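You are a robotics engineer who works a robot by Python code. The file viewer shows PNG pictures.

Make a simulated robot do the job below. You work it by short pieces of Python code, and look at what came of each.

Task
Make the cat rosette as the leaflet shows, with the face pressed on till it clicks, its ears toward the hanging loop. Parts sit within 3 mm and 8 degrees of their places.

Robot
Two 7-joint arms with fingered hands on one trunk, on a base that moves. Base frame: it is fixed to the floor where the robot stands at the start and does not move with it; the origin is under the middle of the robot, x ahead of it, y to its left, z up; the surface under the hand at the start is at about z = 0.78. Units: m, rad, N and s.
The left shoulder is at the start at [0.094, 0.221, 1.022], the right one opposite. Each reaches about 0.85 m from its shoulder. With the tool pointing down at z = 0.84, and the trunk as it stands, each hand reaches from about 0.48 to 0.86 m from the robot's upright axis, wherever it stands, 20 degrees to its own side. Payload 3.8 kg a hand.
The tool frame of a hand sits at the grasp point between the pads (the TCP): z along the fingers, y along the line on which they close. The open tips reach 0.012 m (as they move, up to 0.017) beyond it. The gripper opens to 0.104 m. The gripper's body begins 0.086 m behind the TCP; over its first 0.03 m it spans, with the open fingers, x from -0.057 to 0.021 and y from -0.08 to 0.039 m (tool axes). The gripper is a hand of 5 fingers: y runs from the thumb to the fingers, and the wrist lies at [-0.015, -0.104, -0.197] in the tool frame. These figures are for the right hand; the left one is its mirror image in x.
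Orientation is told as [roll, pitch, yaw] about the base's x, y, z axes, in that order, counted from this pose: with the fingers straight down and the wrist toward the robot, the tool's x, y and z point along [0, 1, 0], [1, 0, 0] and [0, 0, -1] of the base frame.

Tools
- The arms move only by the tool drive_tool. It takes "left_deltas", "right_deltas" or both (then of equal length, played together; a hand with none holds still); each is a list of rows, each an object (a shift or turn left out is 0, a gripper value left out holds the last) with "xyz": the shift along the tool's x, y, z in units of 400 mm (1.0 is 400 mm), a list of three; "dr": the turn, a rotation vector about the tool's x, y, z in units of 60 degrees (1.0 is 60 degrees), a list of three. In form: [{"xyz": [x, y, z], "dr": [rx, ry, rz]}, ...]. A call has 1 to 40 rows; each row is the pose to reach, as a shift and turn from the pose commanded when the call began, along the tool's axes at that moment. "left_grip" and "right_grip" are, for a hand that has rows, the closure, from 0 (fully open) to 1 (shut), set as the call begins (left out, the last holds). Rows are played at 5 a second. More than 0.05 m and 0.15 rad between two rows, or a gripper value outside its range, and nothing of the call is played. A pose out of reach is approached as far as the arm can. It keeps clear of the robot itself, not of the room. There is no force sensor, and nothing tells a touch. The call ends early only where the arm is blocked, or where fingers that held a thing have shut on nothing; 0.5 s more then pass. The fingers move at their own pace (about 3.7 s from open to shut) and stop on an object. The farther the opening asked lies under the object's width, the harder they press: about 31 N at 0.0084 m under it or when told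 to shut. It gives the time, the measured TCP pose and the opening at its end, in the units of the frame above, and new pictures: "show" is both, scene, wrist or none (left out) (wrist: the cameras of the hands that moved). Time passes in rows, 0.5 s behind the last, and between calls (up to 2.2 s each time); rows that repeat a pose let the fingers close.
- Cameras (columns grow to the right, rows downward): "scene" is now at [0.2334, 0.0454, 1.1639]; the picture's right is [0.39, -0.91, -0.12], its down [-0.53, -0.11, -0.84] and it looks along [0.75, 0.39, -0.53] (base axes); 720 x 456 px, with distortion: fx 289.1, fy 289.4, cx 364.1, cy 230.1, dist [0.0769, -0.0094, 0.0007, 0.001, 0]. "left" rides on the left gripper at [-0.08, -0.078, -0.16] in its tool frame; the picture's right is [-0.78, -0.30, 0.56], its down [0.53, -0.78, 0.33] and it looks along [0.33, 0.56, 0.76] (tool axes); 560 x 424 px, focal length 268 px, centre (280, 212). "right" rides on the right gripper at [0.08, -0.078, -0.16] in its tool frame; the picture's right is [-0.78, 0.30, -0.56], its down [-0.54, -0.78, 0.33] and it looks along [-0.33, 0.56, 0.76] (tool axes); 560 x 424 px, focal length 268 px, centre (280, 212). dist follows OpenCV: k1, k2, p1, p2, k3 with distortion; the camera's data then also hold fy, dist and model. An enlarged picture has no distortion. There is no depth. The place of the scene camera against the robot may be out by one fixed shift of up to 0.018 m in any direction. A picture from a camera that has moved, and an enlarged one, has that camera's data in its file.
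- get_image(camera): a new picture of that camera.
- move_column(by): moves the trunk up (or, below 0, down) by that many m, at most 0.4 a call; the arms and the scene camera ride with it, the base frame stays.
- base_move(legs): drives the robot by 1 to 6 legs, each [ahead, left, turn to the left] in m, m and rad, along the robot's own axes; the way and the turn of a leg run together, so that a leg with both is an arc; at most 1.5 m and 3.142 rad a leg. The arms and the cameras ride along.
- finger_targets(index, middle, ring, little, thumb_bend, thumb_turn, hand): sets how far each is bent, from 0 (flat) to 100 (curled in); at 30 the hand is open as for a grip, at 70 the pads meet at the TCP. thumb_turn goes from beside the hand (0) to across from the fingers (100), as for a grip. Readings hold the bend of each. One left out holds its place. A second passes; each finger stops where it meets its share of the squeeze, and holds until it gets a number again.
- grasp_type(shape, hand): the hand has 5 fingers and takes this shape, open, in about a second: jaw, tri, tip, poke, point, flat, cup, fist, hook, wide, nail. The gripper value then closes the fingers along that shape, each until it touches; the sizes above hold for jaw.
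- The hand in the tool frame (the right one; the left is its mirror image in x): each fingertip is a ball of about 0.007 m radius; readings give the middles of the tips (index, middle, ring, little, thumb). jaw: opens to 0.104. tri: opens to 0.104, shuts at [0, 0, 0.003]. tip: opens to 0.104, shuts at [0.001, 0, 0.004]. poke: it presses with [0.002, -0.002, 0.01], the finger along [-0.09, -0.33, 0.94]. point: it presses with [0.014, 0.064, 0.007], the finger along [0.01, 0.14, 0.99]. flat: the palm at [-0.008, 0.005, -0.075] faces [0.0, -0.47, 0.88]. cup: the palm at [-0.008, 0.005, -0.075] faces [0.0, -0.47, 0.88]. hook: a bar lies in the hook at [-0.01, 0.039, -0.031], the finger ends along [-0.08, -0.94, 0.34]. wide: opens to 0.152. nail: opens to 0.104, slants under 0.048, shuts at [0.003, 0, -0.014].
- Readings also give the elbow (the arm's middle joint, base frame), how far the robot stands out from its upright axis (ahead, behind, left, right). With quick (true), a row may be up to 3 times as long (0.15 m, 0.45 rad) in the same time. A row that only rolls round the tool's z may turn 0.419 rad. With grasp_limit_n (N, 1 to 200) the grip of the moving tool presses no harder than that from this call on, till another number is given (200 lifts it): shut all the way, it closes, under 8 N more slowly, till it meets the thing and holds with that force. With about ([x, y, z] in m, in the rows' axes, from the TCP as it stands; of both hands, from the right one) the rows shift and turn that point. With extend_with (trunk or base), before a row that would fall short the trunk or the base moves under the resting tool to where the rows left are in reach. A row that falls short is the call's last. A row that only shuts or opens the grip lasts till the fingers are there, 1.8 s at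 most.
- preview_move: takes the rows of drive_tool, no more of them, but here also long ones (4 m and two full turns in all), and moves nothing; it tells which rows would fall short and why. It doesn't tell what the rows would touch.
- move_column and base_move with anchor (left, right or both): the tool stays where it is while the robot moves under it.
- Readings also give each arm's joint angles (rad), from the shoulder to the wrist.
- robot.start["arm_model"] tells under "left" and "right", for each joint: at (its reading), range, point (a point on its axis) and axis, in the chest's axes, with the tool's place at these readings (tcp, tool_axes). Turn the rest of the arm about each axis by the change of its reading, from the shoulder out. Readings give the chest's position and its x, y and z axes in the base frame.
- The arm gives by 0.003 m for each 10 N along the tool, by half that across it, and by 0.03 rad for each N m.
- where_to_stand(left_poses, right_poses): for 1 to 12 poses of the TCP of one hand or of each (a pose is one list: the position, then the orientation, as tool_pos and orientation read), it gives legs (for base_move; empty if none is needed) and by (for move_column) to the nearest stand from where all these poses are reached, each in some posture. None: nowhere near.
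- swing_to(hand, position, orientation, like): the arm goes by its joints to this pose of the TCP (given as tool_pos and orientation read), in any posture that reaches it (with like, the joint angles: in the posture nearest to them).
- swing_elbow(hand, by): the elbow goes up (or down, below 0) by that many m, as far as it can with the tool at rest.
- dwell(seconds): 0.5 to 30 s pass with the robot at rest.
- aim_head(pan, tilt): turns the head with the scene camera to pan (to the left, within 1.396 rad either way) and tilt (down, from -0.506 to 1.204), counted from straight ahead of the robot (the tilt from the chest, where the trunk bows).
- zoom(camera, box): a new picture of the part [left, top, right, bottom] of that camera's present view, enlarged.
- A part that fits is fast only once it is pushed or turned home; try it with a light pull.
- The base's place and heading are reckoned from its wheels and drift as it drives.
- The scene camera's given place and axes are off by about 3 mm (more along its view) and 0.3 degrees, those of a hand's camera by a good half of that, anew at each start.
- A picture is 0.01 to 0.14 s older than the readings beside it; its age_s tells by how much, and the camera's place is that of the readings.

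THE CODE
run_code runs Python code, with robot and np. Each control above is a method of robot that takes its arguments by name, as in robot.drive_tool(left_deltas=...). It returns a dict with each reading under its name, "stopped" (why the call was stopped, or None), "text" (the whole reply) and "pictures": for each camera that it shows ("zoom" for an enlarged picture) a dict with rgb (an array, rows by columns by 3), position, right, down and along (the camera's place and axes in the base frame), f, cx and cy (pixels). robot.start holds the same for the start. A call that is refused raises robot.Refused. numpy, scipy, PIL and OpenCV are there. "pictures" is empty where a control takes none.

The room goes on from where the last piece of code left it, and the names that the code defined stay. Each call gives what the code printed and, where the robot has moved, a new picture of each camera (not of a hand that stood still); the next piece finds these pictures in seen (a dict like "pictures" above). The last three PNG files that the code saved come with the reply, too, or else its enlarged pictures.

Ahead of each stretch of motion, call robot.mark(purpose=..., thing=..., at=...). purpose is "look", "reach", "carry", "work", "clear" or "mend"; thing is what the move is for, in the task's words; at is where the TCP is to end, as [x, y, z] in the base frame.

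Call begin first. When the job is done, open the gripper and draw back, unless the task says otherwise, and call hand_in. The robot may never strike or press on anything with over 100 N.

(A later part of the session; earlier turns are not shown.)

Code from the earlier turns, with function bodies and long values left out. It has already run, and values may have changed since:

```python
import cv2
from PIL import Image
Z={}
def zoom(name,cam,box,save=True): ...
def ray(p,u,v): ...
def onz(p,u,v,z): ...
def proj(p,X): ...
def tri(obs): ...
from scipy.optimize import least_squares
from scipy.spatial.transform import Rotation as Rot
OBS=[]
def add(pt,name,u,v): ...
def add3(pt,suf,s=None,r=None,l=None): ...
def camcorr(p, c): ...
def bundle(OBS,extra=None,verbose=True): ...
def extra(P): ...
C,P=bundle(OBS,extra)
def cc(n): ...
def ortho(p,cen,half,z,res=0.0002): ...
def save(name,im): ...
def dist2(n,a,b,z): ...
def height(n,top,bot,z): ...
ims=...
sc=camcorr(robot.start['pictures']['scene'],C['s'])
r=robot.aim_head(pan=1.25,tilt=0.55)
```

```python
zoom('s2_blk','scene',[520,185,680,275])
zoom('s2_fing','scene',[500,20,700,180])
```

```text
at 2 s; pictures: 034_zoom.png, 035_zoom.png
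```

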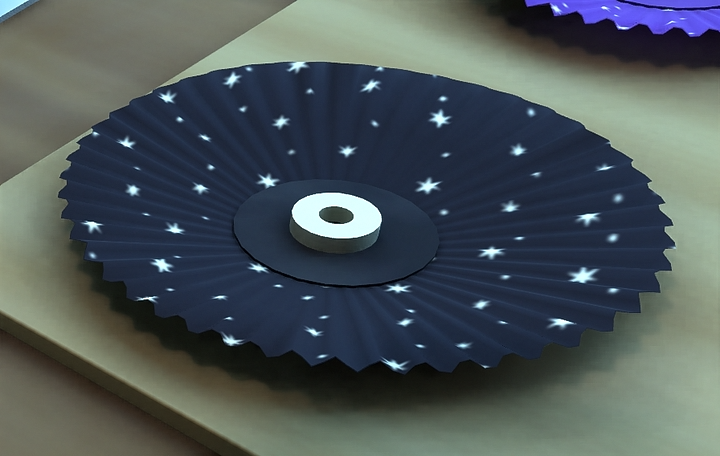

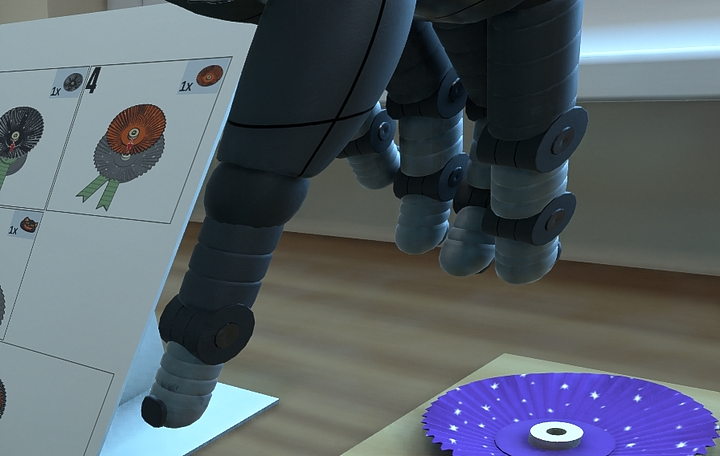

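```python
robot.mark(purpose='look',thing='rosette base and parts',at=[0.5246,-0.0126,1.1003])
r=robot.aim_head(pan=0.33,tilt=0.40)
last=r
rc=camcorr(robot.start['pictures']['right'],C['r'])
print('table edge',onz(rc,297,146,0.778),onz(rc,240,410,0.778))
print('wall/floor',onz(rc,275,256,0.0),onz(rc,298,266,0.0))
print('sill',tri([(rc,317,95),(sc,567,140)]))
R0=np.array([[0,1,0],[1,0,0],[0,0,-1.]]).T
def RR(rpy): return Rot.from_euler('xyz',rpy).as_matrix()@R0
def RY(yawdeg,roll=0,pitch=0): return RR(np.radians([roll,pitch,yawdeg]))
def rpy(Rm): return Rot.from_matrix(Rm@R0.T).as_euler('xyz')
CMD={h:(np.array(robot.start[h+'_tool_pos']),RR([0,0,0])) for h in ('left','right')}
def rows_from(h,poses):
    p0,Rm=CMD[h]
    return [{'xyz':list(map(float,Rm.T@(p-p0)/0.4)),'dr':list(map(float,Rot.from_matrix(Rm.T@Q).as_rotvec()/np.radians(60)))} for p,Q in poses]
def prev(h,poses):
    r=robot.preview_move(**{h+'_deltas':rows_from(h,poses)});print(r['text']);return r
A=np.array
r=prev('right',[(A([0.6435,-0.027,0.85]),RY(60)),(A([0.6435,-0.027,0.795]),RY(60)),(A([0.6435,-0.027,0.86]),RY(60)),(A([0.61,0.183,0.86]),RY(60)),(A([0.61,0.183,0.795]),RY(60)),(A([0.61,0.183,0.88]),RY(60)),(A([0.772,0.002,0.86]),RY(35)),(A([0.772,0.002,0.795]),RY(35)),(A([0.77,0.128,0.795]),RY(40))])
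print(r.keys())
r=prev('left',[(A([0.518,0.37,0.85]),RY(-20)),(A([0.518,0.37,0.795]),RY(-20)),(A([0.61,0.183,0.86]),RY(-20)),(A([0.61,0.183,0.795]),RY(-20)),(A([0.747,0.278,0.795]),RY(-20))])
```

```text
table edge [ 1.0194 -0.1226  0.778 ] [ 0.4199 -0.2059  0.778 ]
wall/floor [ 1.0919 -0.5567  0.    ] [ 1.1152 -0.7224  0.    ]
sill (array([ 1.0727, -0.0775,  0.8994]), [4.16, 4.16])
right hand would fall short: row 1, 2, 3, 4, 5, 6, 7, 8, 9 (row 1: joint 7 at its end (1 is at the shoulder); short by 0.05 m and 0.227 rad; no clear posture reaches the last pose from here; it does with the base 0.1 m ahead and 0.0 to the left; with extend_with the robot looks for a place from which the rows are in reach)
right fingertips at the last pose, as now bent (base frame): [[0.811, 0.17, 0.792], [0.822, 0.158, 0.791], [0.833, 0.145, 0.795], [0.841, 0.132, 0.814], [0.725, 0.09, 0.793]]
dict_keys(['stopped', 'text', 'right hand would fall short', 'right fingertips at the last pose, as now bent (base frame)', 'pictures'])
every row is in reach
left fingertips at the last pose, as now bent (base frame): [[0.798, 0.253, 0.793], [0.805, 0.269, 0.792], [0.812, 0.284, 0.796], [0.814, 0.3, 0.815], [0.69, 0.299, 0.794]]
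at 3 s; pictures: scene
```

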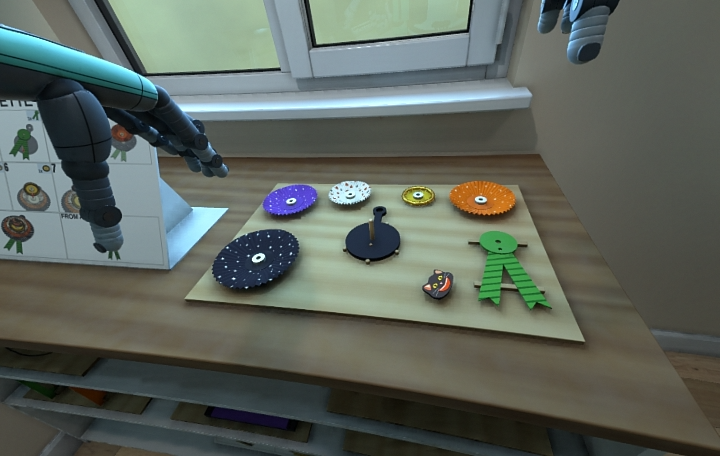

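```python
def pv(h,poses):
    r=robot.preview_move(**{h+'_deltas':rows_from(h,poses)});return r['text'].split('\n')[0][:230]
T={'rib':[0.6435,-0.027],'peg':[0.61,0.183],'org':[0.772,0.002],'gld':[0.77,0.128],'cat':[0.53,0.052],'wht':[0.747,0.278],'blk':[0.518,0.37]}
for h,ks,ys in (('right',['rib','peg','org','gld','cat'],[-60,-44,-30,-15,0,15,30,45,60]),('left',['rib','peg','org','gld','cat','wht','blk'],[-75,-60,-44,-30,-15,0,15,30,45,60])):
    for k in ks:
        out=[]
        for y in ys:
            t=pv(h,[(A(T[k]+[0.87]),RY(y)),(A(T[k]+[0.795]),RY(y))])
            out.append(f"{y}:{'ok' if t.startswith('every') else 'X'}")
        print(h,k,' '.join(out))
```

```text
right rib -60:ok -44:ok -30:ok -15:ok 0:ok 15:ok 30:ok 45:ok 60:X
right peg -60:X -44:X -30:X -15:ok 0:ok 15:ok 30:ok 45:ok 60:X
right org -60:X -44:X -30:X -15:ok 0:ok 15:ok 30:X 45:X 60:X
right gld -60:X -44:X -30:X -15:X 0:X 15:X 30:X 45:X 60:X
right cat -60:ok -44:ok -30:ok -15:ok 0:ok 15:ok 30:ok 45:ok 60:ok
left rib -75:ok -60:ok -44:ok -30:ok -15:ok 0:ok 15:X 30:X 45:X 60:X
left peg -75:ok -60:ok -44:ok -30:ok -15:ok 0:ok 15:ok 30:ok 45:ok 60:ok
left org -75:X -60:X -44:X -30:ok -15:ok 0:ok 15:ok 30:X 45:X 60:X
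left gld -75:X -60:X -44:ok -30:ok -15:ok 0:ok 15:ok 30:ok 45:ok 60:X
left cat -75:ok -60:ok -44:ok -30:ok -15:ok 0:ok 15:ok 30:ok 45:X 60:X
left wht -75:X -60:X -44:ok -30:ok -15:ok 0:ok 15:ok 30:ok 45:ok 60:ok
left blk -75:ok -60:ok -44:ok -30:ok -15:ok 0:ok 15:ok 30:ok 45:ok 60:ok
at 3 s; pictures: scene
```

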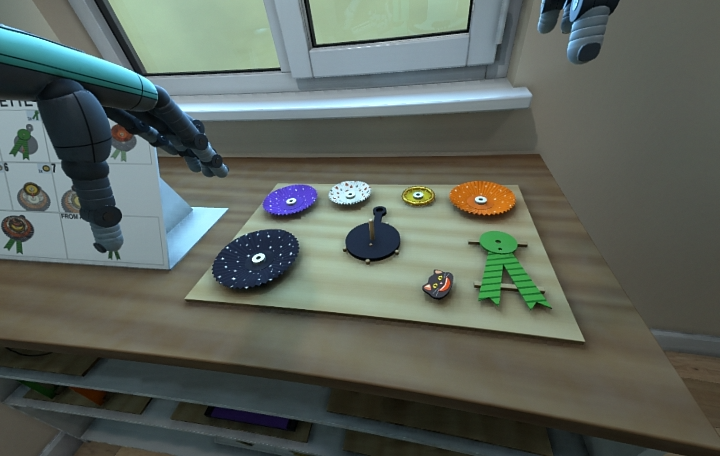

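```python
def mount(h):
    p=robot.start['pictures'][h];Rm=RR(robot.start[h+'_orientation']);t=A(robot.start[h+'_tool_pos'])
    return Rm.T@(p['position']-t),Rm.T@np.stack([p['right'],p['down'],p['along']],1)
MT={h:mount(h) for h in ('left','right')}
print(MT)
def camat(h,t,Rm):
    o,M=MT[h];M=Rm@M
    return dict(position=t+Rm@o,right=M[:,0],down=M[:,1],along=M[:,2],f=268,cx=280,cy=212)
cp=A([0.60,-0.30,1.0])
pts=A([P['peg'],P['peg']+[0,0,0.04],P['nose'],P['loop'],P['p2'],P['blk'],P['gld'],P['rib_c']])
cand=[]
for y in range(0,75,5):
  for ro in range(-20,70,5):
    for pi in range(-60,30,5):
        Rm=RY(y,ro,pi);t=cp-Rm@MT['right'][0]
        uv=proj(camat('right',t,Rm),pts)
        ok=(uv[:,0]>30)&(uv[:,1]>25)&(uv[:,1]<390)&(uv[:,0]<530)&((uv[:,0]<205)|(uv[:,1]<145)|((uv[:,0]<255)&(uv[:,1]<280)))
        if ok.all() and t[2]>0.845: cand.append((np.degrees(Rot.from_matrix(Rm@R0.T).magnitude()),y,ro,pi,t,uv[0]))
cand.sort(key=lambda c:c[0])
for c in cand[:12]: print(c,pv('right',[(c[4],RY(*c[1:4]))]))
```

```text
{'left': (array([-0.0801, -0.0792, -0.1596]), array([[-0.7772,  0.5332,  0.3341],
       [-0.2945, -0.7773,  0.5558],
       [ 0.5561,  0.3336,  0.7612]])), 'right': (array([ 0.0804, -0.0756, -0.1597]), array([[-0.7758, -0.5346, -0.335 ],
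       [ 0.2968, -0.7777,  0.554 ],
       [-0.5568,  0.3305,  0.7622]]))}
(np.float64(57.88415465568161), 35, 40, -15, array([ 0.6732, -0.1986,  0.8515]), array([ 92.248 , 134.6282])) right hand would fall short: row 1 (row 1: joint 7 at its end (1 is at the shoulder); short by 0.088 m and 0.262 rad; another posture of the arm reaches the last pose; with extend_with the robot looks for a place from which the ro
(np.float64(57.88415465568161), 40, 35, -15, array([ 0.6745, -0.2039,  0.8487]), array([ 99.9981, 108.9487])) right hand would fall short: row 1 (row 1: joint 7 at its end (1 is at the shoulder); short by 0.102 m and 0.297 rad; another posture of the arm reaches the last pose; with extend_with the robot looks for a place from which the ro
(np.float64(58.65449662958742), 45, 30, -15, array([ 0.6771, -0.2084,  0.8472]), array([109.9869,  85.6563])) right hand would fall short: row 1 (row 1: joint 7 at its end (1 is at the shoulder); short by 0.114 m and 0.332 rad; another posture of the arm reaches the last pose; with extend_with the robot looks for a place from which the ro
(np.float64(59.60651743119103), 35, 45, -10, array([ 0.653 , -0.1944,  0.846 ]), array([115.5881, 134.9216])) right hand would fall short: row 1 (row 1: joint 7 at its end (1 is at the shoulder); short by 0.077 m and 0.244 rad; another posture of the arm reaches the last pose; with extend_with the robot looks for a place from which the ro
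(np.float64(60.1625050598601), 50, 25, -15, array([ 0.6808, -0.212 ,  0.847 ]), array([122.0526,  65.2684])) right hand would fall short: row 1 (row 1: joint 7 at its end (1 is at the shoulder); short by 0.126 m and 0.367 rad; another posture of the arm reaches the last pose; with extend_with the robot looks for a place from which the ro
(np.float64(60.29708734597658), 40, 35, -20, array([ 0.6842, -0.1957,  0.8596]), array([ 98.0549, 130.0272])) right hand would fall short: row 1 (row 1: joint 7 at its end (1 is at the shoulder); short by 0.103 m and 0.314 rad; another posture of the arm reaches the last pose; with extend_with the robot looks for a place from which the ro
(np.float64(60.78914560937844), 30, 50, -10, array([ 0.6539, -0.1873,  0.8514]), array([111.5617, 163.4156])) right hand would fall short: row 1 (row 1: joint 7 at its end (1 is at the shoulder); short by 0.06 m and 0.209 rad; another posture of the arm reaches the last pose; with extend_with the robot looks for a place from which the row
(np.float64(60.99700226063641), 45, 30, -20, array([ 0.6862, -0.1993,  0.8582]), array([107.1693, 108.7007])) right hand would fall short: row 1 (row 1: joint 7 at its end (1 is at the shoulder); short by 0.114 m and 0.349 rad; another posture of the arm reaches the last pose; with extend_with the robot looks for a place from which the ro
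(np.float64(61.18659773103476), 25, 55, -5, array([ 0.6449, -0.1856,  0.8498]), array([108.8029, 178.366 ])) right hand would fall short: row 1 (row 1: joint 7 at its end (1 is at the shoulder); short by 0.031 m and 0.105 rad; another posture of the arm reaches the last pose; with extend_with the robot looks for a place from which the ro
(np.float64(61.322091650760626), 40, 40, -15, array([ 0.6641, -0.1926,  0.8515]), array([122.4283, 128.8561])) right hand would fall short: row 1 (row 1: joint 7 at its end (1 is at the shoulder); short by 0.095 m and 0.297 rad; another posture of the arm reaches the last pose; with extend_with the robot looks for a place from which the ro
(np.float64(61.676820838736084), 15, 60, 0, array([ 0.6477, -0.1856,  0.8506]), array([ 87.4056, 217.5561])) every row is in reach
(np.float64(61.689178012025344), 35, 45, -15, array([ 0.6637, -0.1869,  0.8556]), array([116.1424, 153.5285])) right hand would fall short: row 1 (row 1: joint 7 at its end (1 is at the shoulder); short by 0.08 m and 0.279 rad; another posture of the arm reaches the last pose; with extend_with the robot looks for a place from which the row
at 3 s; pictures: scene
```

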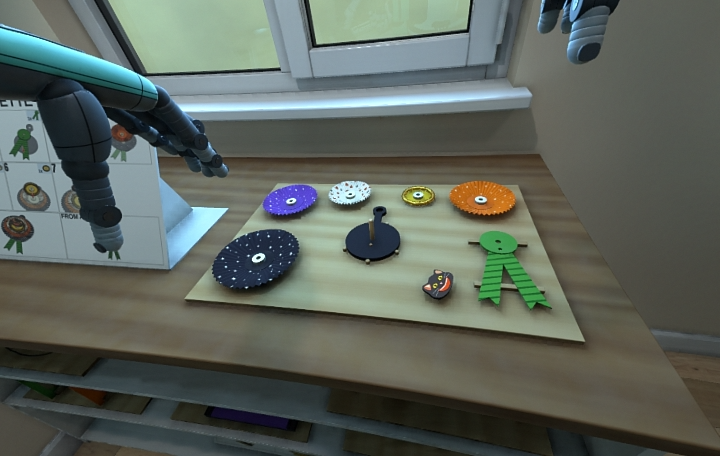

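```python
cp=A([0.55,-0.30,1.03])
cand=[]
for y in range(-10,35,5):
  for ro in range(20,70,5):
    for pi in range(-30,30,5):
        Rm=RY(y,ro,pi);t=cp-Rm@MT['right'][0]
        uv=proj(camat('right',t,Rm),pts)
        ok=(uv[:,0]>30)&(uv[:,1]>25)&(uv[:,1]<390)&(uv[:,0]<530)&((uv[:,0]<205)|(uv[:,1]<145)|((uv[:,0]<255)&(uv[:,1]<280)))
        if ok.all() and t[2]>0.86: cand.append((np.degrees(Rot.from_matrix(Rm@R0.T).magnitude()),y,ro,pi,t,uv[0]))
cand.sort(key=lambda c:c[0])
for c in cand[:20]: print(round(c[0]),c[1:],pv('right',[(c[4],RY(*c[1:4]))])[:80])
zoom('s3_base','scene',[335,198,412,272])
zoom('s3_rib','scene',[455,222,565,316])
```

```text
51 (30, 40, -5, array([ 0.6078, -0.2192,  0.8633]), array([106.3773, 110.8486])) right hand would fall short: row 1 (row 1: joint 7 at its end (1 is at the shoul
51 (25, 45, 0, array([ 0.5948, -0.2172,  0.8603]), array([100.5245, 122.472 ])) right hand would fall short: row 1 (row 1: joint 7 at its end (1 is at the shoul
52 (25, 45, -5, array([ 0.608 , -0.2111,  0.8675]), array([102.1557, 141.1096])) right hand would fall short: row 1 (row 1: joint 7 at its end (1 is at the shoul
53 (30, 40, -10, array([ 0.6201, -0.2121,  0.8718]), array([106.5785, 131.149 ])) right hand would fall short: row 1 (row 1: joint 7 at its end (1 is at the shoul
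54 (20, 50, 0, array([ 0.5969, -0.2077,  0.8658]), array([ 99.7074, 156.211 ])) every row is in reach
54 (30, 45, 0, array([ 0.5875, -0.2136,  0.8603]), array([126.0502, 110.2782])) right hand would fall short: row 1 (row 1: joint 7 at its end (1 is at the shoul
54 (25, 45, -10, array([ 0.6205, -0.2052,  0.876 ]), array([102.2982, 159.1281])) right hand would fall short: row 1 (row 1: joint 7 at its end (1 is at the shoul
55 (20, 50, -5, array([ 0.6101, -0.2029,  0.873 ]), array([100.7498, 172.5073])) every row is in reach
55 (30, 40, -15, array([ 0.6317, -0.2054,  0.8815]), array([105.3049, 150.6576])) right hand would fall short: row 1 (row 1: joint 7 at its end (1 is at the shoul
55 (30, 45, -5, array([ 0.6   , -0.2063,  0.8675]), array([128.2923, 130.2204])) right hand would fall short: row 1 (row 1: joint 7 at its end (1 is at the shoul
56 (25, 50, 0, array([ 0.5887, -0.204 ,  0.8658]), array([123.3092, 141.5524])) every row is in reach
56 (25, 45, -15, array([ 0.6323, -0.1997,  0.8856]), array([101.0003, 176.7002])) right hand would fall short: row 1 (row 1: joint 7 at its end (1 is at the shoul
56 (20, 50, -10, array([ 0.6226, -0.1984,  0.8814]), array([100.3992, 188.5154])) right hand would fall short: row 1 (row 1: joint 7 at its end (1 is at the shoul
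56 (15, 55, 10, array([ 0.5736, -0.206 ,  0.8618]), array([ 97.6959, 161.1172])) every row is in reach
56 (15, 55, 5, array([ 0.5876, -0.2022,  0.8666]), array([100.4235, 175.8379])) every row is in reach
57 (30, 45, -10, array([ 0.612 , -0.1994,  0.876 ]), array([129.0922, 149.3653])) right hand would fall short: row 1 (row 1: joint 7 at its end (1 is at the shoul
57 (25, 50, -5, array([ 0.6014, -0.198 ,  0.873 ]), array([125.3538, 159.0568])) right hand would fall short: row 1 (row 1: joint 7 at its end (1 is at the shoul
57 (15, 55, 0, array([ 0.6011, -0.1986,  0.8726]), array([101.8154, 190.3571])) every row is in reach
57 (30, 40, -20, array([ 0.6425, -0.1991,  0.8924]), array([102.5909, 169.6008])) right hand would fall short: row 1 (row 1: joint 7 at its end (1 is at the shoul
57 (20, 55, 10, array([ 0.5653, -0.2043,  0.8618]), array([116.672 , 141.8171])) every row is in reach
at 3 s; pictures: scene, 189_zoom.png, 190_zoom.png
```

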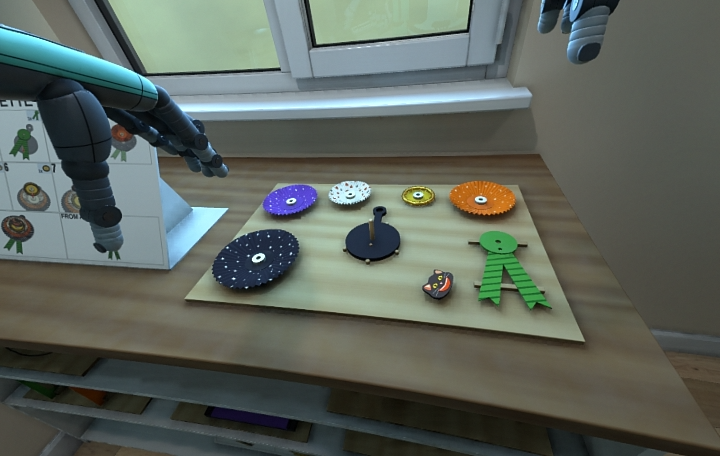

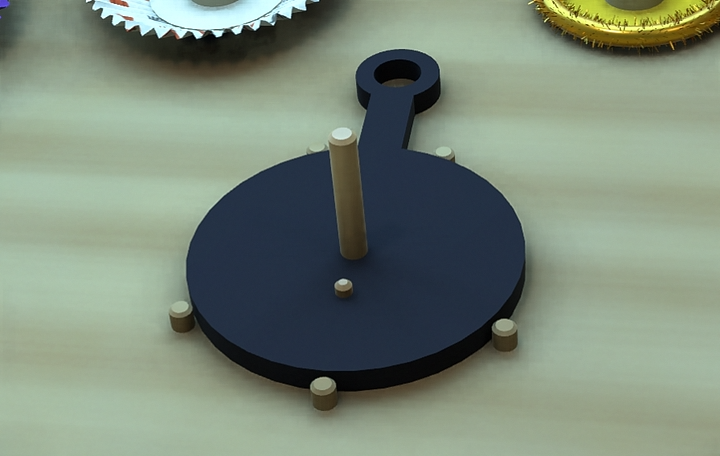

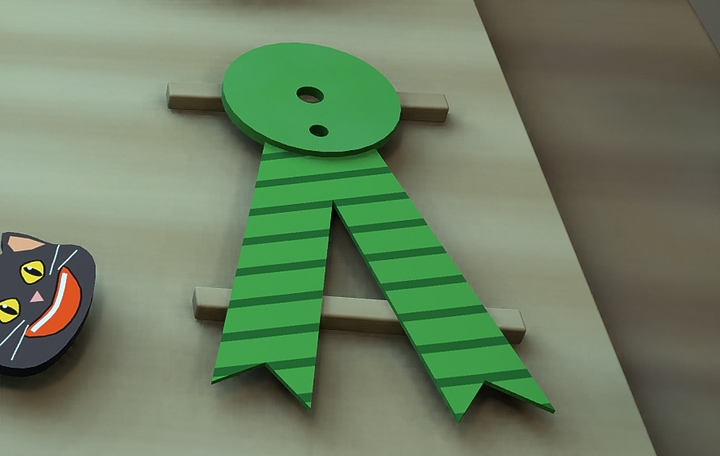

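```python
from scipy.spatial.transform import Slerp
def path(h,wps,Rend=None,n=None,rad=0.04,vmax=0.035,rot_win=(0,1)):
    p0,Ra=CMD[h]; Rend=Ra if Rend is None else Rend
    W=[p0]+[A(w,float) for w in wps]
    pts=[W[0]]
    for i in range(1,len(W)-1):
        a,b,c=W[i-1],W[i],W[i+1]
        la,lc=np.linalg.norm(a-b),np.linalg.norm(c-b)
        ra=min(rad,la*0.5);rc_=min(rad,lc*0.5)
        s=b+(a-b)/la*ra;e=b+(c-b)/lc*rc_
        for t in np.linspace(0,1,12): pts.append((1-t)**2*s+2*t*(1-t)*b+t*t*e)
    pts.append(W[-1]);pts=A(pts)
    sl=np.r_[0,np.cumsum(np.linalg.norm(np.diff(pts,axis=0),axis=1))]
    ang=Rot.from_matrix(Ra.T@Rend).magnitude()
    if n is None: n=int(max(3,np.ceil(sl[-1]*1.57/vmax),np.ceil(ang*1.57/0.12/(rot_win[1]-rot_win[0]))))
    sp=Slerp([0,1],Rot.from_matrix([Ra,Rend]))
    out=[]
    for k in range(1,n+1):
        s=(1-np.cos(np.pi*k/n))/2
        p=A([np.interp(s*sl[-1],sl,pts[:,j]) for j in range(3)])
        out.append((p,sp(float(np.clip((s-rot_win[0])/(rot_win[1]-rot_win[0]),0,1))).as_matrix()))
    return out
def brief(r,hs=('left',)):
    print('t',r['time_s'],'stopped',r['stopped'],'chest',r['chest position'],'base',r['robot x, y, heading'])
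    for h in hs:
        print(h,'pos',r[h+'_tool_pos'],'cmd',CMD[h][0],'ori',np.degrees(r[h+'_orientation']),'cmd',np.degrees(rpy(CMD[h][1])),'w',r[h+'_width'])
        print('  bend',r[h+'_bend'],'tips',r[h+'_fingertips'],'q',r[h+'_joint angles'])
    known=set(robot.start.keys())
    for k in r:
        if k not in known: print('!!',k,r[k])
def drive(left=None,right=None,**kw):
    global last
    a=dict(kw)
    if left is not None: a['left_deltas']=rows_from('left',left)
    if right is not None: a['right_deltas']=rows_from('right',right)
    r=robot.drive_tool(**a);last=r
    if left is not None: CMD['left']=left[-1]
    if right is not None: CMD['right']=right[-1]
    brief(r,[h for h,x in (('left',left),('right',right)) if x is not None])
    if r['stopped']: print(r['text'])
    return r
pl=path('left',[[0.6435,-0.027,0.90],[0.6435,-0.027,0.85]],RY(-44),n=22)
pr=path('right',[[0.59,-0.205,0.875]],RY(15,55,5),n=17); pr=pr+[pr[-1]]*5
rp=robot.preview_move(left_deltas=rows_from('left',pl),right_deltas=rows_from('right',pr));print(rp['text'])
if rp['text'].startswith('every'):
    robot.mark(purpose='reach',thing='green ribbon',at=[0.6435,-0.027,0.85])
    r=robot.grasp_type(shape='tri',hand='left');brief(r)
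    r=drive(pl,pr,left_grip=0.3)
```

```text
every row is in reach
left fingertips at the last pose, as now bent (base frame): [[0.68, -0.071, 0.848], [0.692, -0.059, 0.847], [0.705, -0.048, 0.851], [0.713, -0.035, 0.87], [0.6, 0.015, 0.849]]
right fingertips at the last pose, as now bent (base frame): [[0.645, -0.184, 0.873], [0.647, -0.193, 0.859], [0.649, -0.206, 0.847], [0.653, -0.23, 0.846], [0.533, -0.219, 0.879]]
t 4.1 stopped None chest [0.0568, -0.0002, 1.0336] base [-0.0029, 0.0022, 0.003]
left pos [0.3969, 0.2955, 1.007] cmd [0.397  0.2955 1.007 ] ori [ 0.      0.     -0.0573] cmd [0. 0. 0.] w 0.1023
  bend [31.0, 30.0, 93.0, 92.0, 30.0, 97.0] tips [[-0.0077, 0.0581, 0.003], [0.0096, 0.0585, 0.0043], [0.0247, -0.0069, -0.0521], [0.0351, -0.0093, -0.055], [0.0007, -0.0589, 0.0016]] q [0.937, 1.18, 0.227, 2.393, 1.445, -1.998, 0.749]
t 8.8 stopped None chest [0.0558, -0.0004, 1.0342] base [-0.0029, 0.0022, 0.003]
left pos [0.6431, -0.0276, 0.8512] cmd [ 0.6435 -0.027   0.85  ] ori [ -0.0573   0.1146 -43.7167] cmd [  0.   0. -44.] w 0.0734
  bend [42.0, 42.0, 95.0, 96.0, 42.0, 99.0] tips [[-0.0085, 0.0425, 0.0038], [0.0092, 0.0431, 0.004], [0.0247, -0.0067, -0.0541], [0.0373, -0.0093, -0.0618], [0.0, -0.0444, 0.003]] q [1.491, 0.283, -0.944, 1.398, 1.004, -1.337, 0.127]
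right pos [0.5908, -0.2041, 0.8758] cmd [ 0.59  -0.205  0.875] ori [55.0039  5.042  14.9542] cmd [55.  5. 15.] w 0.1038
  bend [30.0, 30.0, 30.0, 30.0, 30.0, 97.0] tips [[0.0059, 0.0576, 0.0024], [-0.0109, 0.0586, 0.0041], [-0.0277, 0.0596, -0.0006], [-0.0429, 0.0571, -0.0185], [0.0002, -0.0588, 0.0022]] q [1.072, 1.03, -0.604, 1.569, -1.173, 1.098, -2.826]
!! left joints allow a turn about the tool's z of [1.047, -2.094]
!! right joints allow a turn about the tool's z of [2.094, -0.175]
at 9 s; pictures: scene, right, left
```

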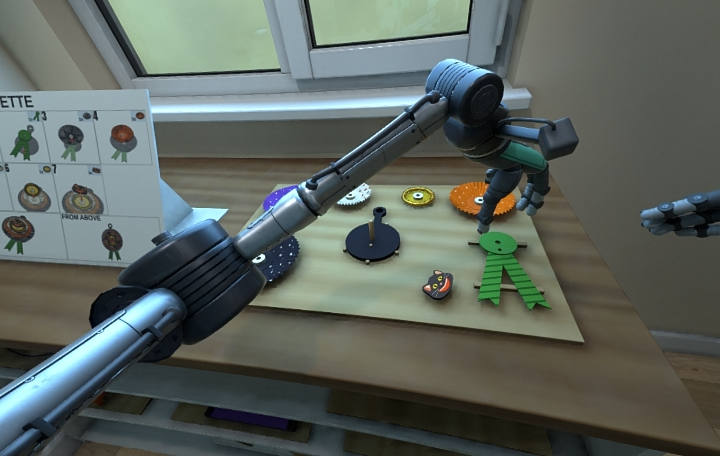

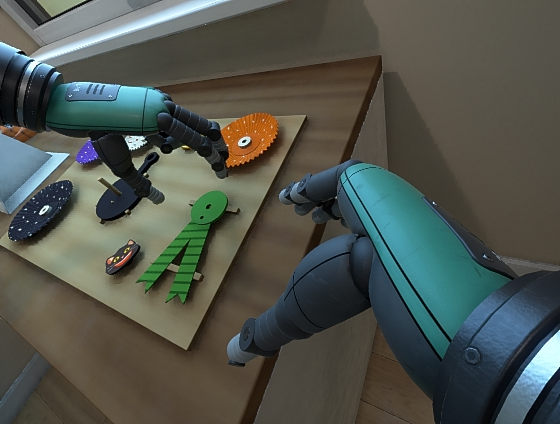

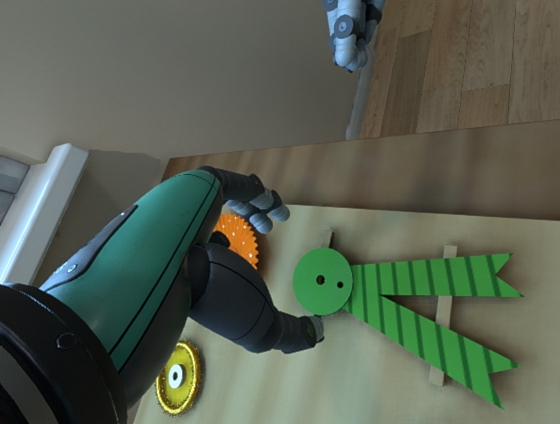

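```python
RD={}
RD['4']=last
zoom('l4_rib','left',[275,230,375,330])
zoom('l4_tail','left',[350,235,540,420])
zoom('r4_rib','right',[125,185,250,310])
```

```text
at 9 s; pictures: 196_zoom.png, 197_zoom.png, 198_zoom.png
```

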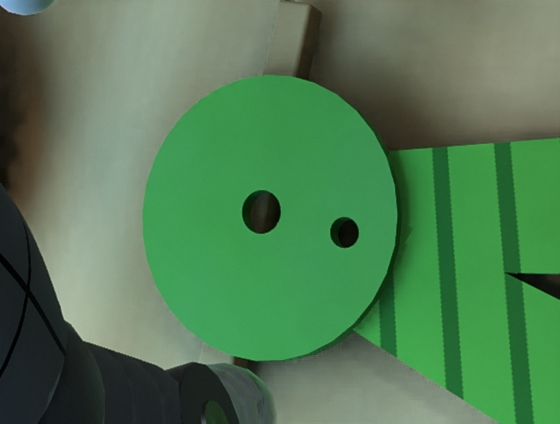

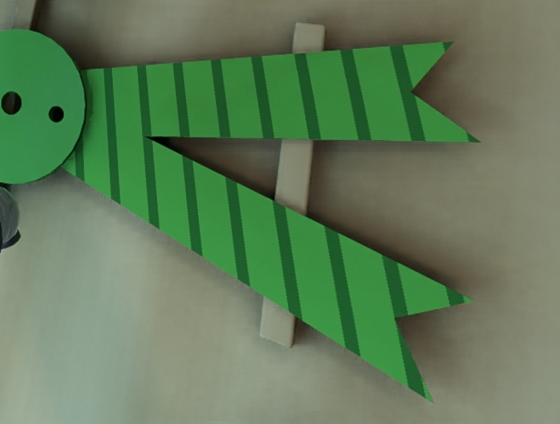

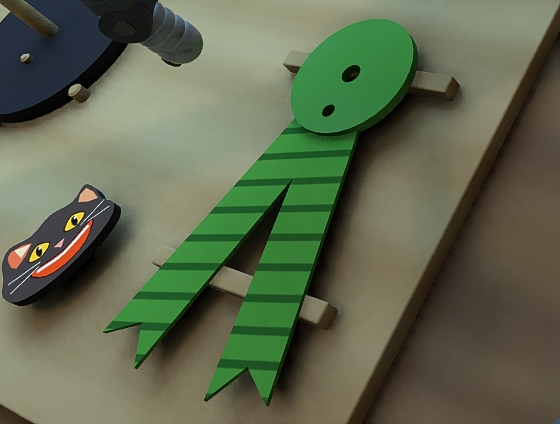

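```python
zoom('r4_base','right',[80,148,175,230])
zoom('r4_cat','right',[90,232,156,282])
zoom('r4_org','right',[205,108,290,172])
```

```text
at 9 s; pictures: 199_zoom.png, 200_zoom.png, 201_zoom.png
```

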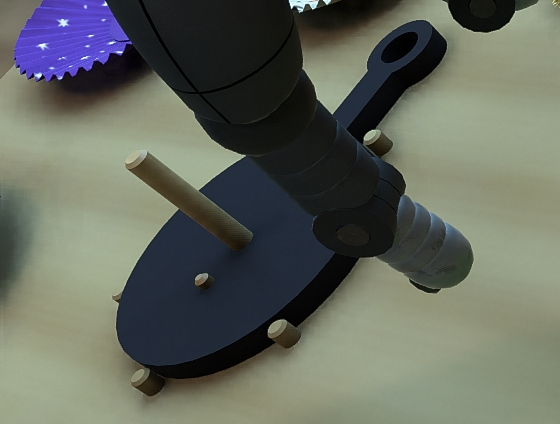

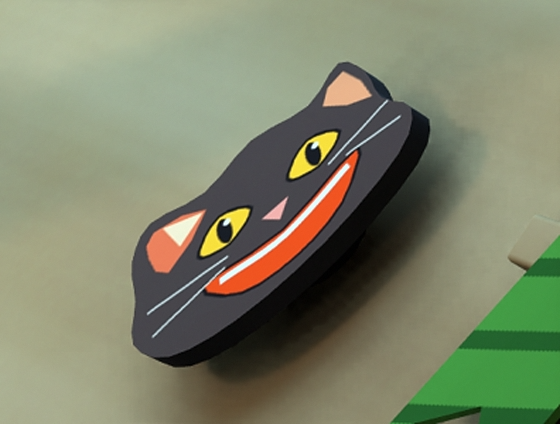

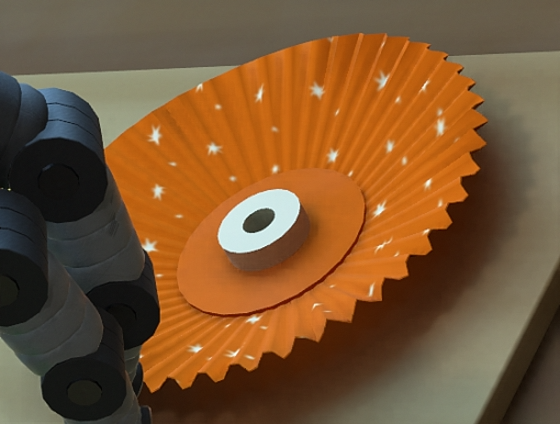

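```python
zoom('r4_blk','right',[2,175,92,245])
zoom('l4_gld','left',[135,335,225,420])
zoom('s4_fing','scene',[460,175,570,265])
```

```text
at 9 s; pictures: 202_zoom.png, 203_zoom.png, 204_zoom.png
```

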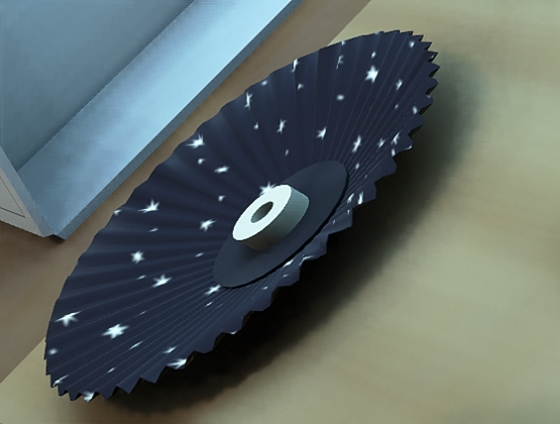

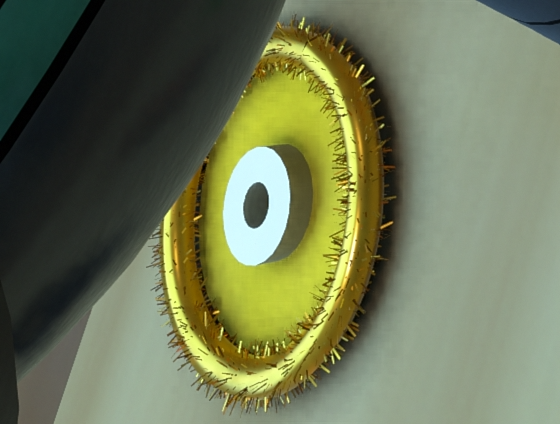

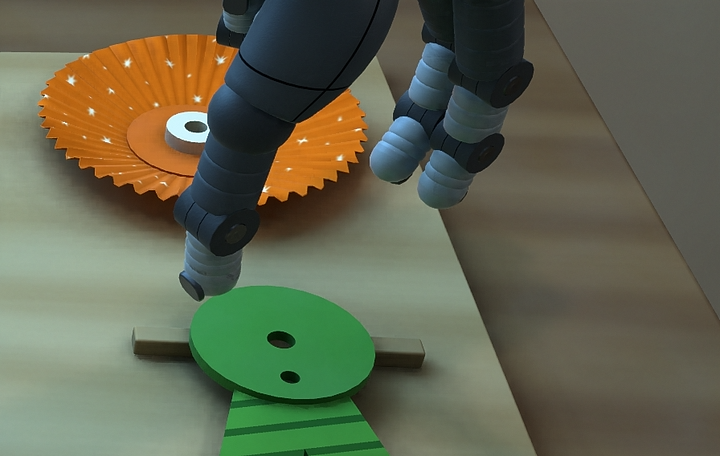

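```python
def addm(n,d):
    for k,uv in d.items(): add(k,n,*uv)
addm('l4_rib',{'rib_c':(261.3,211.5),'rib_k':(344.2,232),'rib_v':(504.5,272.5)})
addm('l4_tail',{'rib_t1':(433,403),'rib_t2':(473,300),'rib_t3':(481,142),'rib_t4':(453,41)})
addm('r4_rib',{'rib_c':(351,73),'rib_k':(328,110.5),'rib_v':(290.5,179),'rib_t1':(103,329.5),'rib_t2':(134,367),'rib_t3':(204,399),'rib_t4':(266.5,404)})
addm('r4_base',{'peg':(135,157.5),'pin':(200.5,278),'loop':(399,46.5),'p2':(140,376),'p3':(277,327.5),'p4':(372.5,136)})
addm('r4_cat',{'nose':(276,211),'earL':(201.5,213),'wh1':(400,116.5),'wh4':(153,337)})
addm('r4_org',{'org':(258.5,220)})
addm('r4_blk',{'blk':(262.5,212)})
addm('l4_gld',{'gld':(256,205.5)})
addm('s4_fing',{'rib_c':(280.5,339.5),'rib_k':(289.5,376.5),'org':(195.5,126.5)})
addm('s3_rib',{'rib_c':(309.7,94.5),'rib_k':(318.3,130),'rib_v':(333,200),'rib_t1':(211,381),'rib_t2':(311.5,407),'rib_t3':(458,423),'rib_t4':(555,409)})
addm('s3_base',{'peg':(341.7,133),'pin':(343,283),'loop':(397.5,72.5),'p1':(179.5,307),'p2':(322.5,383.5),'p3':(504.5,325.5),'p4':(444,151.3)})
SIG={'s':A([.003,.003,.005,.005,.005,.005]),'r':A([.0018,.0018,.0025,.003,.003,.003]),'l':A([.0018,.0018,.0025,.003,.003,.003])}
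PS=A([.0003]*3+[.001]*3)
def camfull(p,c,e,sh=None):
    q=camcorr(p,c+e)
    if sh is not None: q['position']=q['position']+sh
    return q
def bundle2(OBS,extra=None,verbose=True):
    global C,E,SH,P
    pts=sorted(set(o[0] for o in OBS));ps=sorted(set(o[1].split('_')[0] for o in OBS));names=sorted(set(o[1] for o in OBS))
    X0=[P[pt] if pt in P else tri([(Z[n],u,v) for k,n,u,v in OBS if k==pt])[0] for pt in pts]
    m=21+6*len(ps)
    x0=np.r_[np.zeros(m),np.ravel(X0)]
    grp={n:([pts.index(o[0]) for o in OBS if o[1]==n],A([o[2:] for o in OBS if o[1]==n])) for n in names}
    def unpack(x): return {c:x[6*i:6*i+6] for i,c in enumerate('srl')},{p:x[21+6*i:27+6*i] for i,p in enumerate(ps)},x[18:21],x[m:].reshape(-1,3)
    def res(x):
        C,E,SH,X=unpack(x);out=[]
        for n in names:
            q=camfull(Z[n],C[n[0]],E[n.split('_')[0]],SH if n[0]=='s' else None)
            out.append(((proj(q,X[grp[n][0]])-grp[n][1])/0.7).ravel())
        for c in 'srl': out.append(C[c]/SIG[c])
        for p in ps: out.append(E[p]/PS)
        out.append(SH/0.01)
        if extra: out.append(extra(dict(zip(pts,X))))
        return np.concatenate(out)
    s=least_squares(res,x0,x_scale=0.001)
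    C,E,SH,X=unpack(s.x);P=dict(zip(pts,X))
    sd=np.sqrt(np.diag(np.linalg.pinv(s.jac.T@s.jac)))
    print('rms px',0.7*np.sqrt(np.mean(s.fun[:2*len(OBS)]**2)),'max',0.7*np.abs(s.fun[:2*len(OBS)]).max())
    if verbose:
        for c in C: print(c,C[c])
        print('SH',SH)
        for p in ps: print(p,E[p]*1000)
        for i,k in enumerate(pts): print(k,P[k],sd[m+3*i:m+3+3*i])
def cc(n): return camfull(Z[n],C[n[0]],E.get(n.split('_')[0],np.zeros(6)),SH if n[0]=='s' else None)
bundle2(OBS,extra)
def pose(r,h='left'): return A(r[h+'_tool_pos']),RR(r[h+'_orientation'])
t,Rm=pose(last)
print('mount now',Rm.T@(Z['l4_rib']['position']-t),MT['left'][0])
tips=t+A(last['left_fingertips'])@Rm.T
print(tips[[0,1,4]])
print(proj(cc('s4_fing'),tips[[0,1,4]]),proj(cc('r4_base'),tips[[4]]))
```

```text
rms px 0.46553427163077227 max 1.656392593997225
s [ 0.0002  0.0008  0.0032  0.0021 -0.0032 -0.0027]
r [0.0011 0.0014 0.0016 0.0025 0.0003 0.    ]
l [-0.002  -0.004   0.0012 -0.0007 -0.0003  0.0002]
SH [ 0.0027  0.0037 -0.0086]
l [-0.221  -0.0484  0.136  -0.0594 -0.0377  0.2658]
l4 [ 0.1658 -0.0629 -0.119  -0.0167  0.     -0.2398]
r [-0.0829  0.3376 -0.0287 -0.5071 -0.2196 -0.784 ]
r4 [ 0.1126 -0.2974  0.052   0.787   0.2499  0.7847]
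s [-0.0269 -0.0107  0.0413 -0.0313 -0.1972 -0.012 ]
s3 [ 0.0045  0.0047 -0.0111  0.1657 -0.0748 -0.093 ]
s4 [ 0.0245  0.0137 -0.0186 -0.0495  0.1431 -0.0043]
blk [0.5182 0.3664 0.7955] [0.0012 0.0011 0.001 ]
earL [0.5242 0.0679 0.7999] [0.001  0.0006 0.0007]
gld [0.7676 0.128  0.7959] [0.0015 0.0007 0.0008]
loop [0.698  0.1941 0.7962] [0.0014 0.0008 0.0008]
nose [0.5307 0.0522 0.8   ] [0.001  0.0006 0.0007]
org [0.7694 0.0039 0.796 ] [0.0015 0.0006 0.0007]
p1 [0.5759 0.2246 0.7945] [0.0012 0.0008 0.0008]
p2 [0.5557 0.1747 0.7944] [0.0011 0.0007 0.0008]
p3 [0.5888 0.132  0.7943] [0.0012 0.0007 0.0007]
p4 [0.6617 0.1686 0.7944] [0.0013 0.0007 0.0008]
peg [0.6093 0.1822 0.8388] [0.0012 0.0007 0.0008]
pin [0.5912 0.1795 0.799 ] [0.0012 0.0007 0.0008]
rib_c [ 0.6423 -0.0252  0.7991] [0.0012 0.0005 0.0007]
rib_k [ 0.6245 -0.0276  0.7992] [0.0012 0.0005 0.0007]
rib_t1 [0.5147 0.0016 0.7966] [0.001  0.0005 0.0007]
rib_t2 [ 0.5119 -0.0242  0.7967] [0.001  0.0005 0.0007]
rib_t3 [ 0.5169 -0.0613  0.7962] [0.001  0.0005 0.0007]
rib_t4 [ 0.5267 -0.0855  0.7967] [0.001  0.0005 0.0007]
rib_v [ 0.5948 -0.0317  0.7968] [0.0011 0.0005 0.0007]
wh1 [0.5526 0.0427 0.8   ] [0.0011 0.0006 0.0007]
wh4 [0.5059 0.0563 0.7999] [0.001  0.0006 0.0007]
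wht [0.7446 0.2762 0.7956] [0.0016 0.0009 0.001 ]
mount now [-0.0789 -0.0775 -0.1584] [-0.0801 -0.0792 -0.1596]
[[ 0.6679 -0.0631  0.8473]
 [ 0.6806 -0.0507  0.8471]
 [ 0.611   0.0031  0.8483]]
[[439.9589 187.5374]
 [393.2744 161.103 ]
 [210.4537 270.9382]] [[431.9764 258.6266]]
at 9 s; pictures: none, as the robot has not moved
```

```python
def campose(p,h='left'):
    M=np.stack([p['right'],p['down'],p['along']],1)
    Rm=M@MT[h][1].T;U,_,Vt=np.linalg.svd(Rm);Rm=U@Vt
    o=A([-0.08 if h=='left' else 0.08,-0.078,-0.16])
    return p['position']-Rm@o,np.degrees(rpy(Rm))
print(campose(Z['l4_rib']))
g=[0.6423,-0.0250,0.8010]
robot.mark(purpose='reach',thing='green ribbon',at=g)
r=drive(path('left',[g],n=6))
zoom('l5_rib','left',[215,205,335,325]);print(campose(Z['l5_rib']))
zoom('r5_rib','right',[170,175,250,240])
zoom('s5_rib','scene',[460,212,540,268])
print(Z['r5_rib']['position'],Z['r4_rib']['position'],Z['s5_rib']['position'],Z['s4_fing']['position'])
```

```text
(array([ 0.644 , -0.0269,  0.8494]), array([  0.0127,   0.2985, -43.825 ]))
t 11.1 stopped None chest [0.0559, -0.0004, 1.0342] base [-0.0029, 0.0022, 0.003]
left pos [0.6414, -0.0249, 0.8031] cmd [ 0.6423 -0.025   0.801 ] ori [ -0.0573   0.1146 -43.7167] cmd [  0.   0. -44.] w 0.0734
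  bend [42.0, 42.0, 95.0, 96.0, 42.0, 99.0] tips [[-0.0085, 0.0425, 0.0038], [0.0092, 0.0431, 0.004], [0.0247, -0.0067, -0.0541], [0.0373, -0.0093, -0.0618], [0.0, -0.0444, 0.003]] q [1.403, 0.304, -0.969, 1.415, 0.958, -1.262, 0.12]
!! left joints allow a turn about the tool's z of [1.047, -2.094]
(array([ 0.6409, -0.0262,  0.8023]), array([ -0.1071,   0.2057, -43.7441]))
[ 0.5505 -0.3037  1.0391] [ 0.5505 -0.3036  1.0391] [0.2314 0.0352 1.1519] [0.2314 0.0353 1.1519]
at 11 s; pictures: scene, left, 206_zoom.png, 207_zoom.png, 208_zoom.png
```

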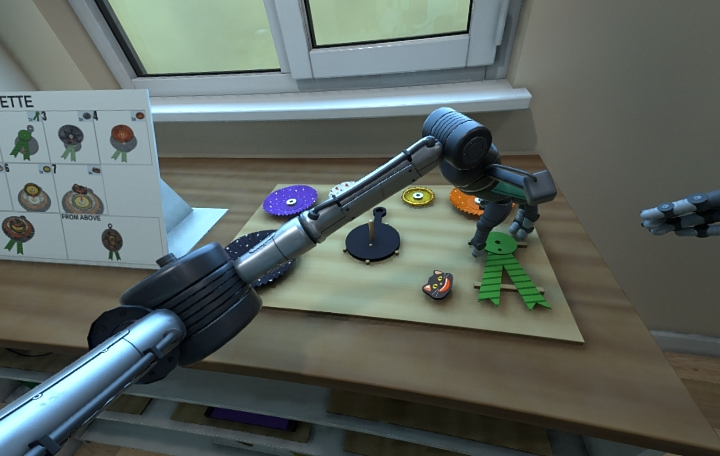

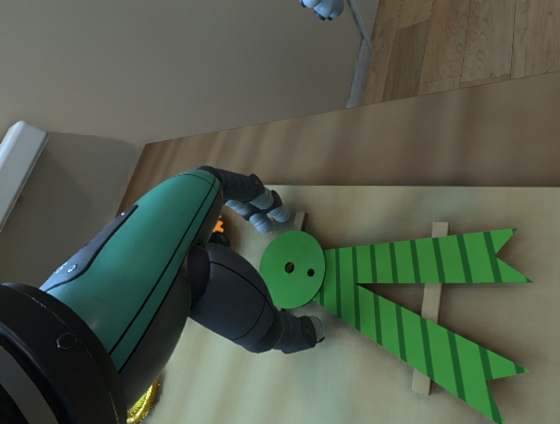

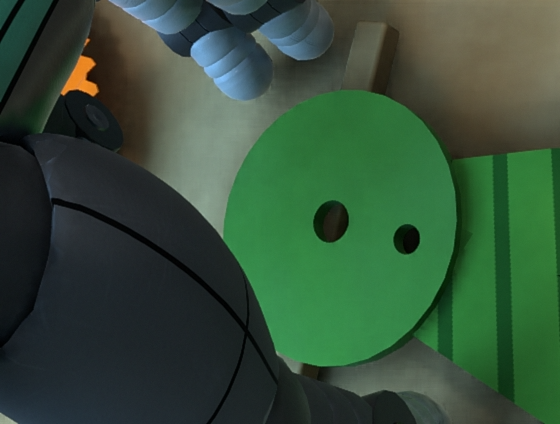

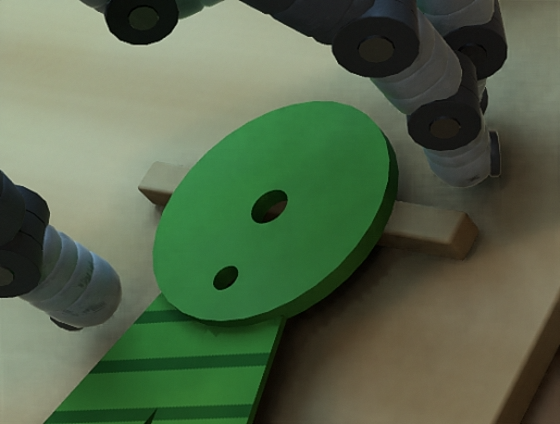

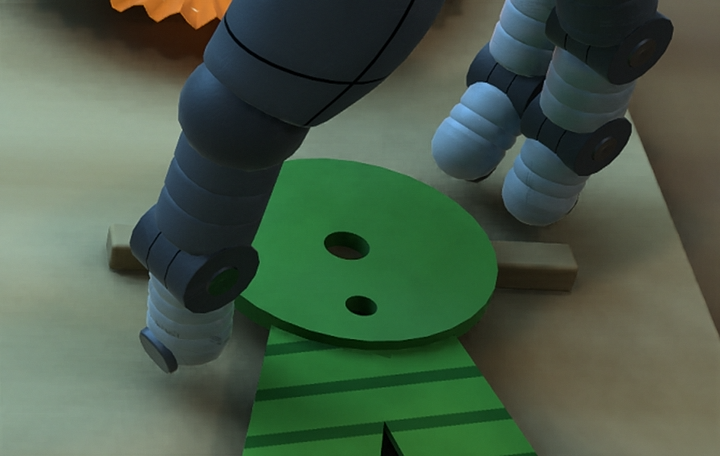

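```python
E['r5']=E['r4'];E['s5']=E['s4']
s,rr,l=cc('s5_rib'),cc('r5_rib'),cc('l5_rib')
print('hole',tri([(s,346.5,245),(rr,269.3,206.5)]),tri([(s,346.5,245),(rr,269.3,206.5),(l,331,221.3)]))
print('thumb',tri([(s,190,327),(rr,88,294)]))
print('index',tri([(s,538,191),(rr,460,153)]),tri([(s,538,191),(rr,460,153),(l,299,28)]))
print('mid',tri([(s,465,147),(l,242,70)]))
t,Rm=pose(last);print((t+A(last['left_fingertips'])@Rm.T)[[0,1,4]])
print('radius',35/s['f']*np.linalg.norm(s['position']-[0.667,-0.06,0.8]),39/s['f']*np.linalg.norm(s['position']-[0.61,0.,0.8]))
```

```text
hole (array([ 0.6421, -0.0255,  0.7991]), [0.01, 0.01]) (array([ 0.642 , -0.0257,  0.7992]), [0.27, 0.11, 0.33])
thumb (array([0.6099, 0.0036, 0.7996]), [0.31, 0.31])
index (array([ 0.6668, -0.0623,  0.7995]), [0.02, 0.02]) (array([ 0.6669, -0.0627,  0.7999]), [0.51, 0.3, 0.73])
mid (array([ 0.6822, -0.0501,  0.7966]), [0.35, 0.35])
[[ 0.6662 -0.0604  0.7992]
 [ 0.6789 -0.048   0.799 ]
 [ 0.6093  0.0058  0.8002]]
radius 0.00820132598219794 0.008305759951573975
at 11 s; pictures: none, as the robot has not moved
```

```python
p,Rm=CMD['left'];g=p+A([-0.0002,0.0003,-0.002])
robot.mark(purpose='reach',thing='green ribbon',at=list(map(float,g)))
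r=drive([(g,Rm)]*8,left_grip=1.0,grasp_limit_n=7)
zoom('l6_rib','left',[215,205,345,345]);print(campose(Z['l6_rib']))
zoom('r6_rib','right',[170,175,250,240])
zoom('s6_rib','scene',[460,212,540,268])
```

```text
t 13.2 stopped None chest [0.0562, -0.0005, 1.0342] base [-0.0029, 0.0022, 0.003]
left pos [0.6427, -0.0238, 0.8004] cmd [ 0.6421 -0.0247  0.799 ] ori [ -0.1146   0.0573 -44.0032] cmd [  0.   0. -44.] w 0.0491
  bend [50.0, 52.0, 100.0, 100.0, 50.0, 100.0] tips [[-0.0081, 0.0317, 0.0039], [0.0087, 0.0309, 0.0039], [0.0235, -0.0073, -0.0616], [0.0365, -0.0084, -0.0682], [0.0, -0.0328, 0.003]] q [1.398, 0.307, -0.969, 1.417, 0.96, -1.255, 0.112]
!! left joints allow a turn about the tool's z of [1.047, -2.094]
(array([ 0.6416, -0.0235,  0.7997]), array([  0.0143,   0.0608, -44.0343]))
at 13 s; pictures: scene, left, 211_zoom.png, 212_zoom.png, 213_zoom.png
```

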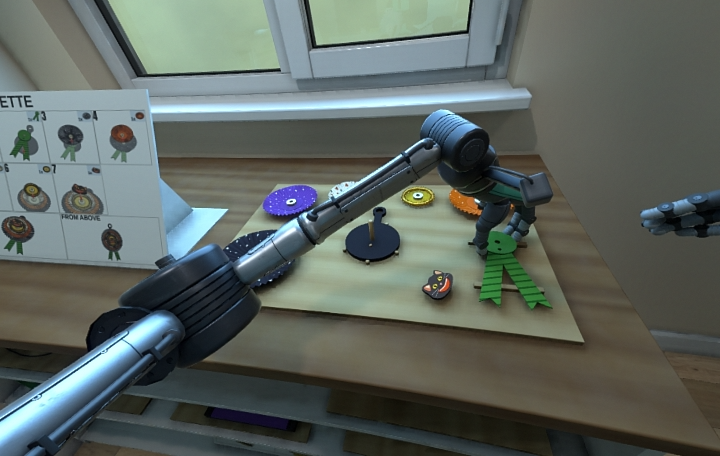

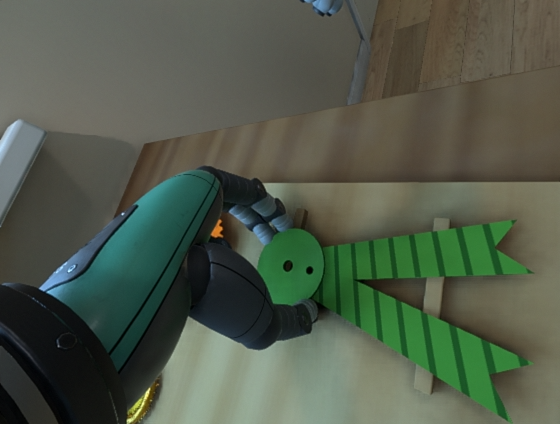

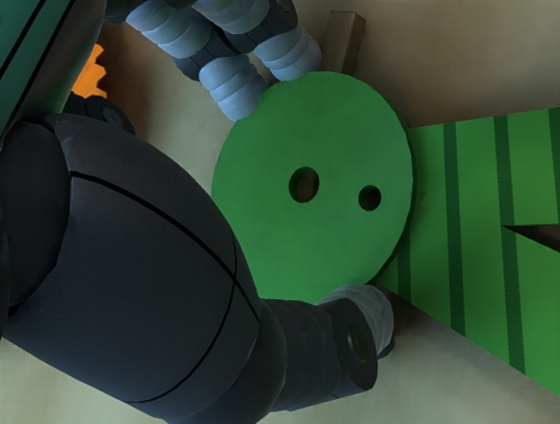

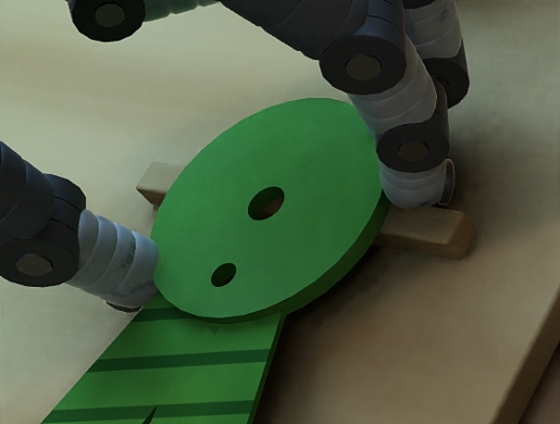

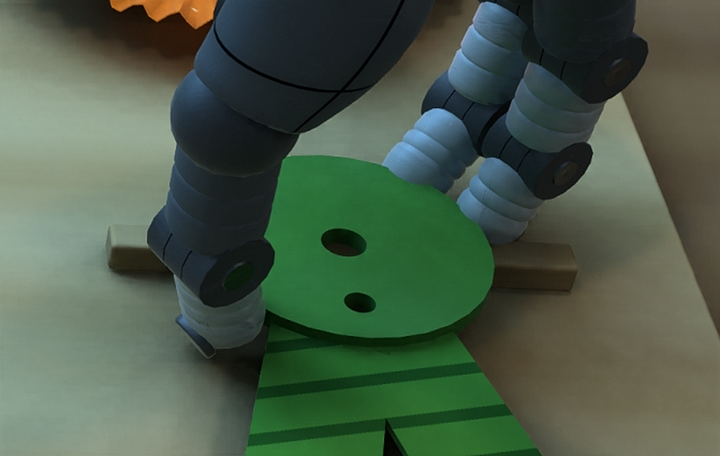

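```python
robot.mark(purpose='carry',thing='green ribbon',at=[0.6093,0.1825,0.803])
p,Rm=CMD['left']
r=drive(path('left',[p+[0,0,0.04]],n=6))
zoom('l7_rib','left',[215,205,345,345]);print(campose(Z['l7_rib']))
zoom('r7_rib','right',[110,150,240,300])
zoom('s7_rib','scene',[455,200,575,300])
```

```text
t 14.7 stopped None chest [0.0559, -0.0004, 1.0342] base [-0.0029, 0.0022, 0.003]
left pos [0.6416, -0.0231, 0.8414] cmd [ 0.6421 -0.0247  0.839 ] ori [ -0.0573   0.1719 -44.0605] cmd [  0.   0. -44.] w 0.049
  bend [52.0, 52.0, 100.0, 100.0, 50.0, 100.0] tips [[-0.0088, 0.0305, 0.0043], [0.0094, 0.0299, 0.0037], [0.0244, -0.0049, -0.0657], [0.0369, -0.0066, -0.0707], [-0.0007, -0.0342, 0.0022]] q [1.459, 0.293, -0.935, 1.415, 0.993, -1.328, 0.115]
!! left joints allow a turn about the tool's z of [1.047, -2.094]
(array([ 0.6413, -0.0242,  0.8393]), array([ -0.0784,   0.2663, -44.2172]))
at 15 s; pictures: scene, left, 216_zoom.png, 217_zoom.png, 218_zoom.png
```

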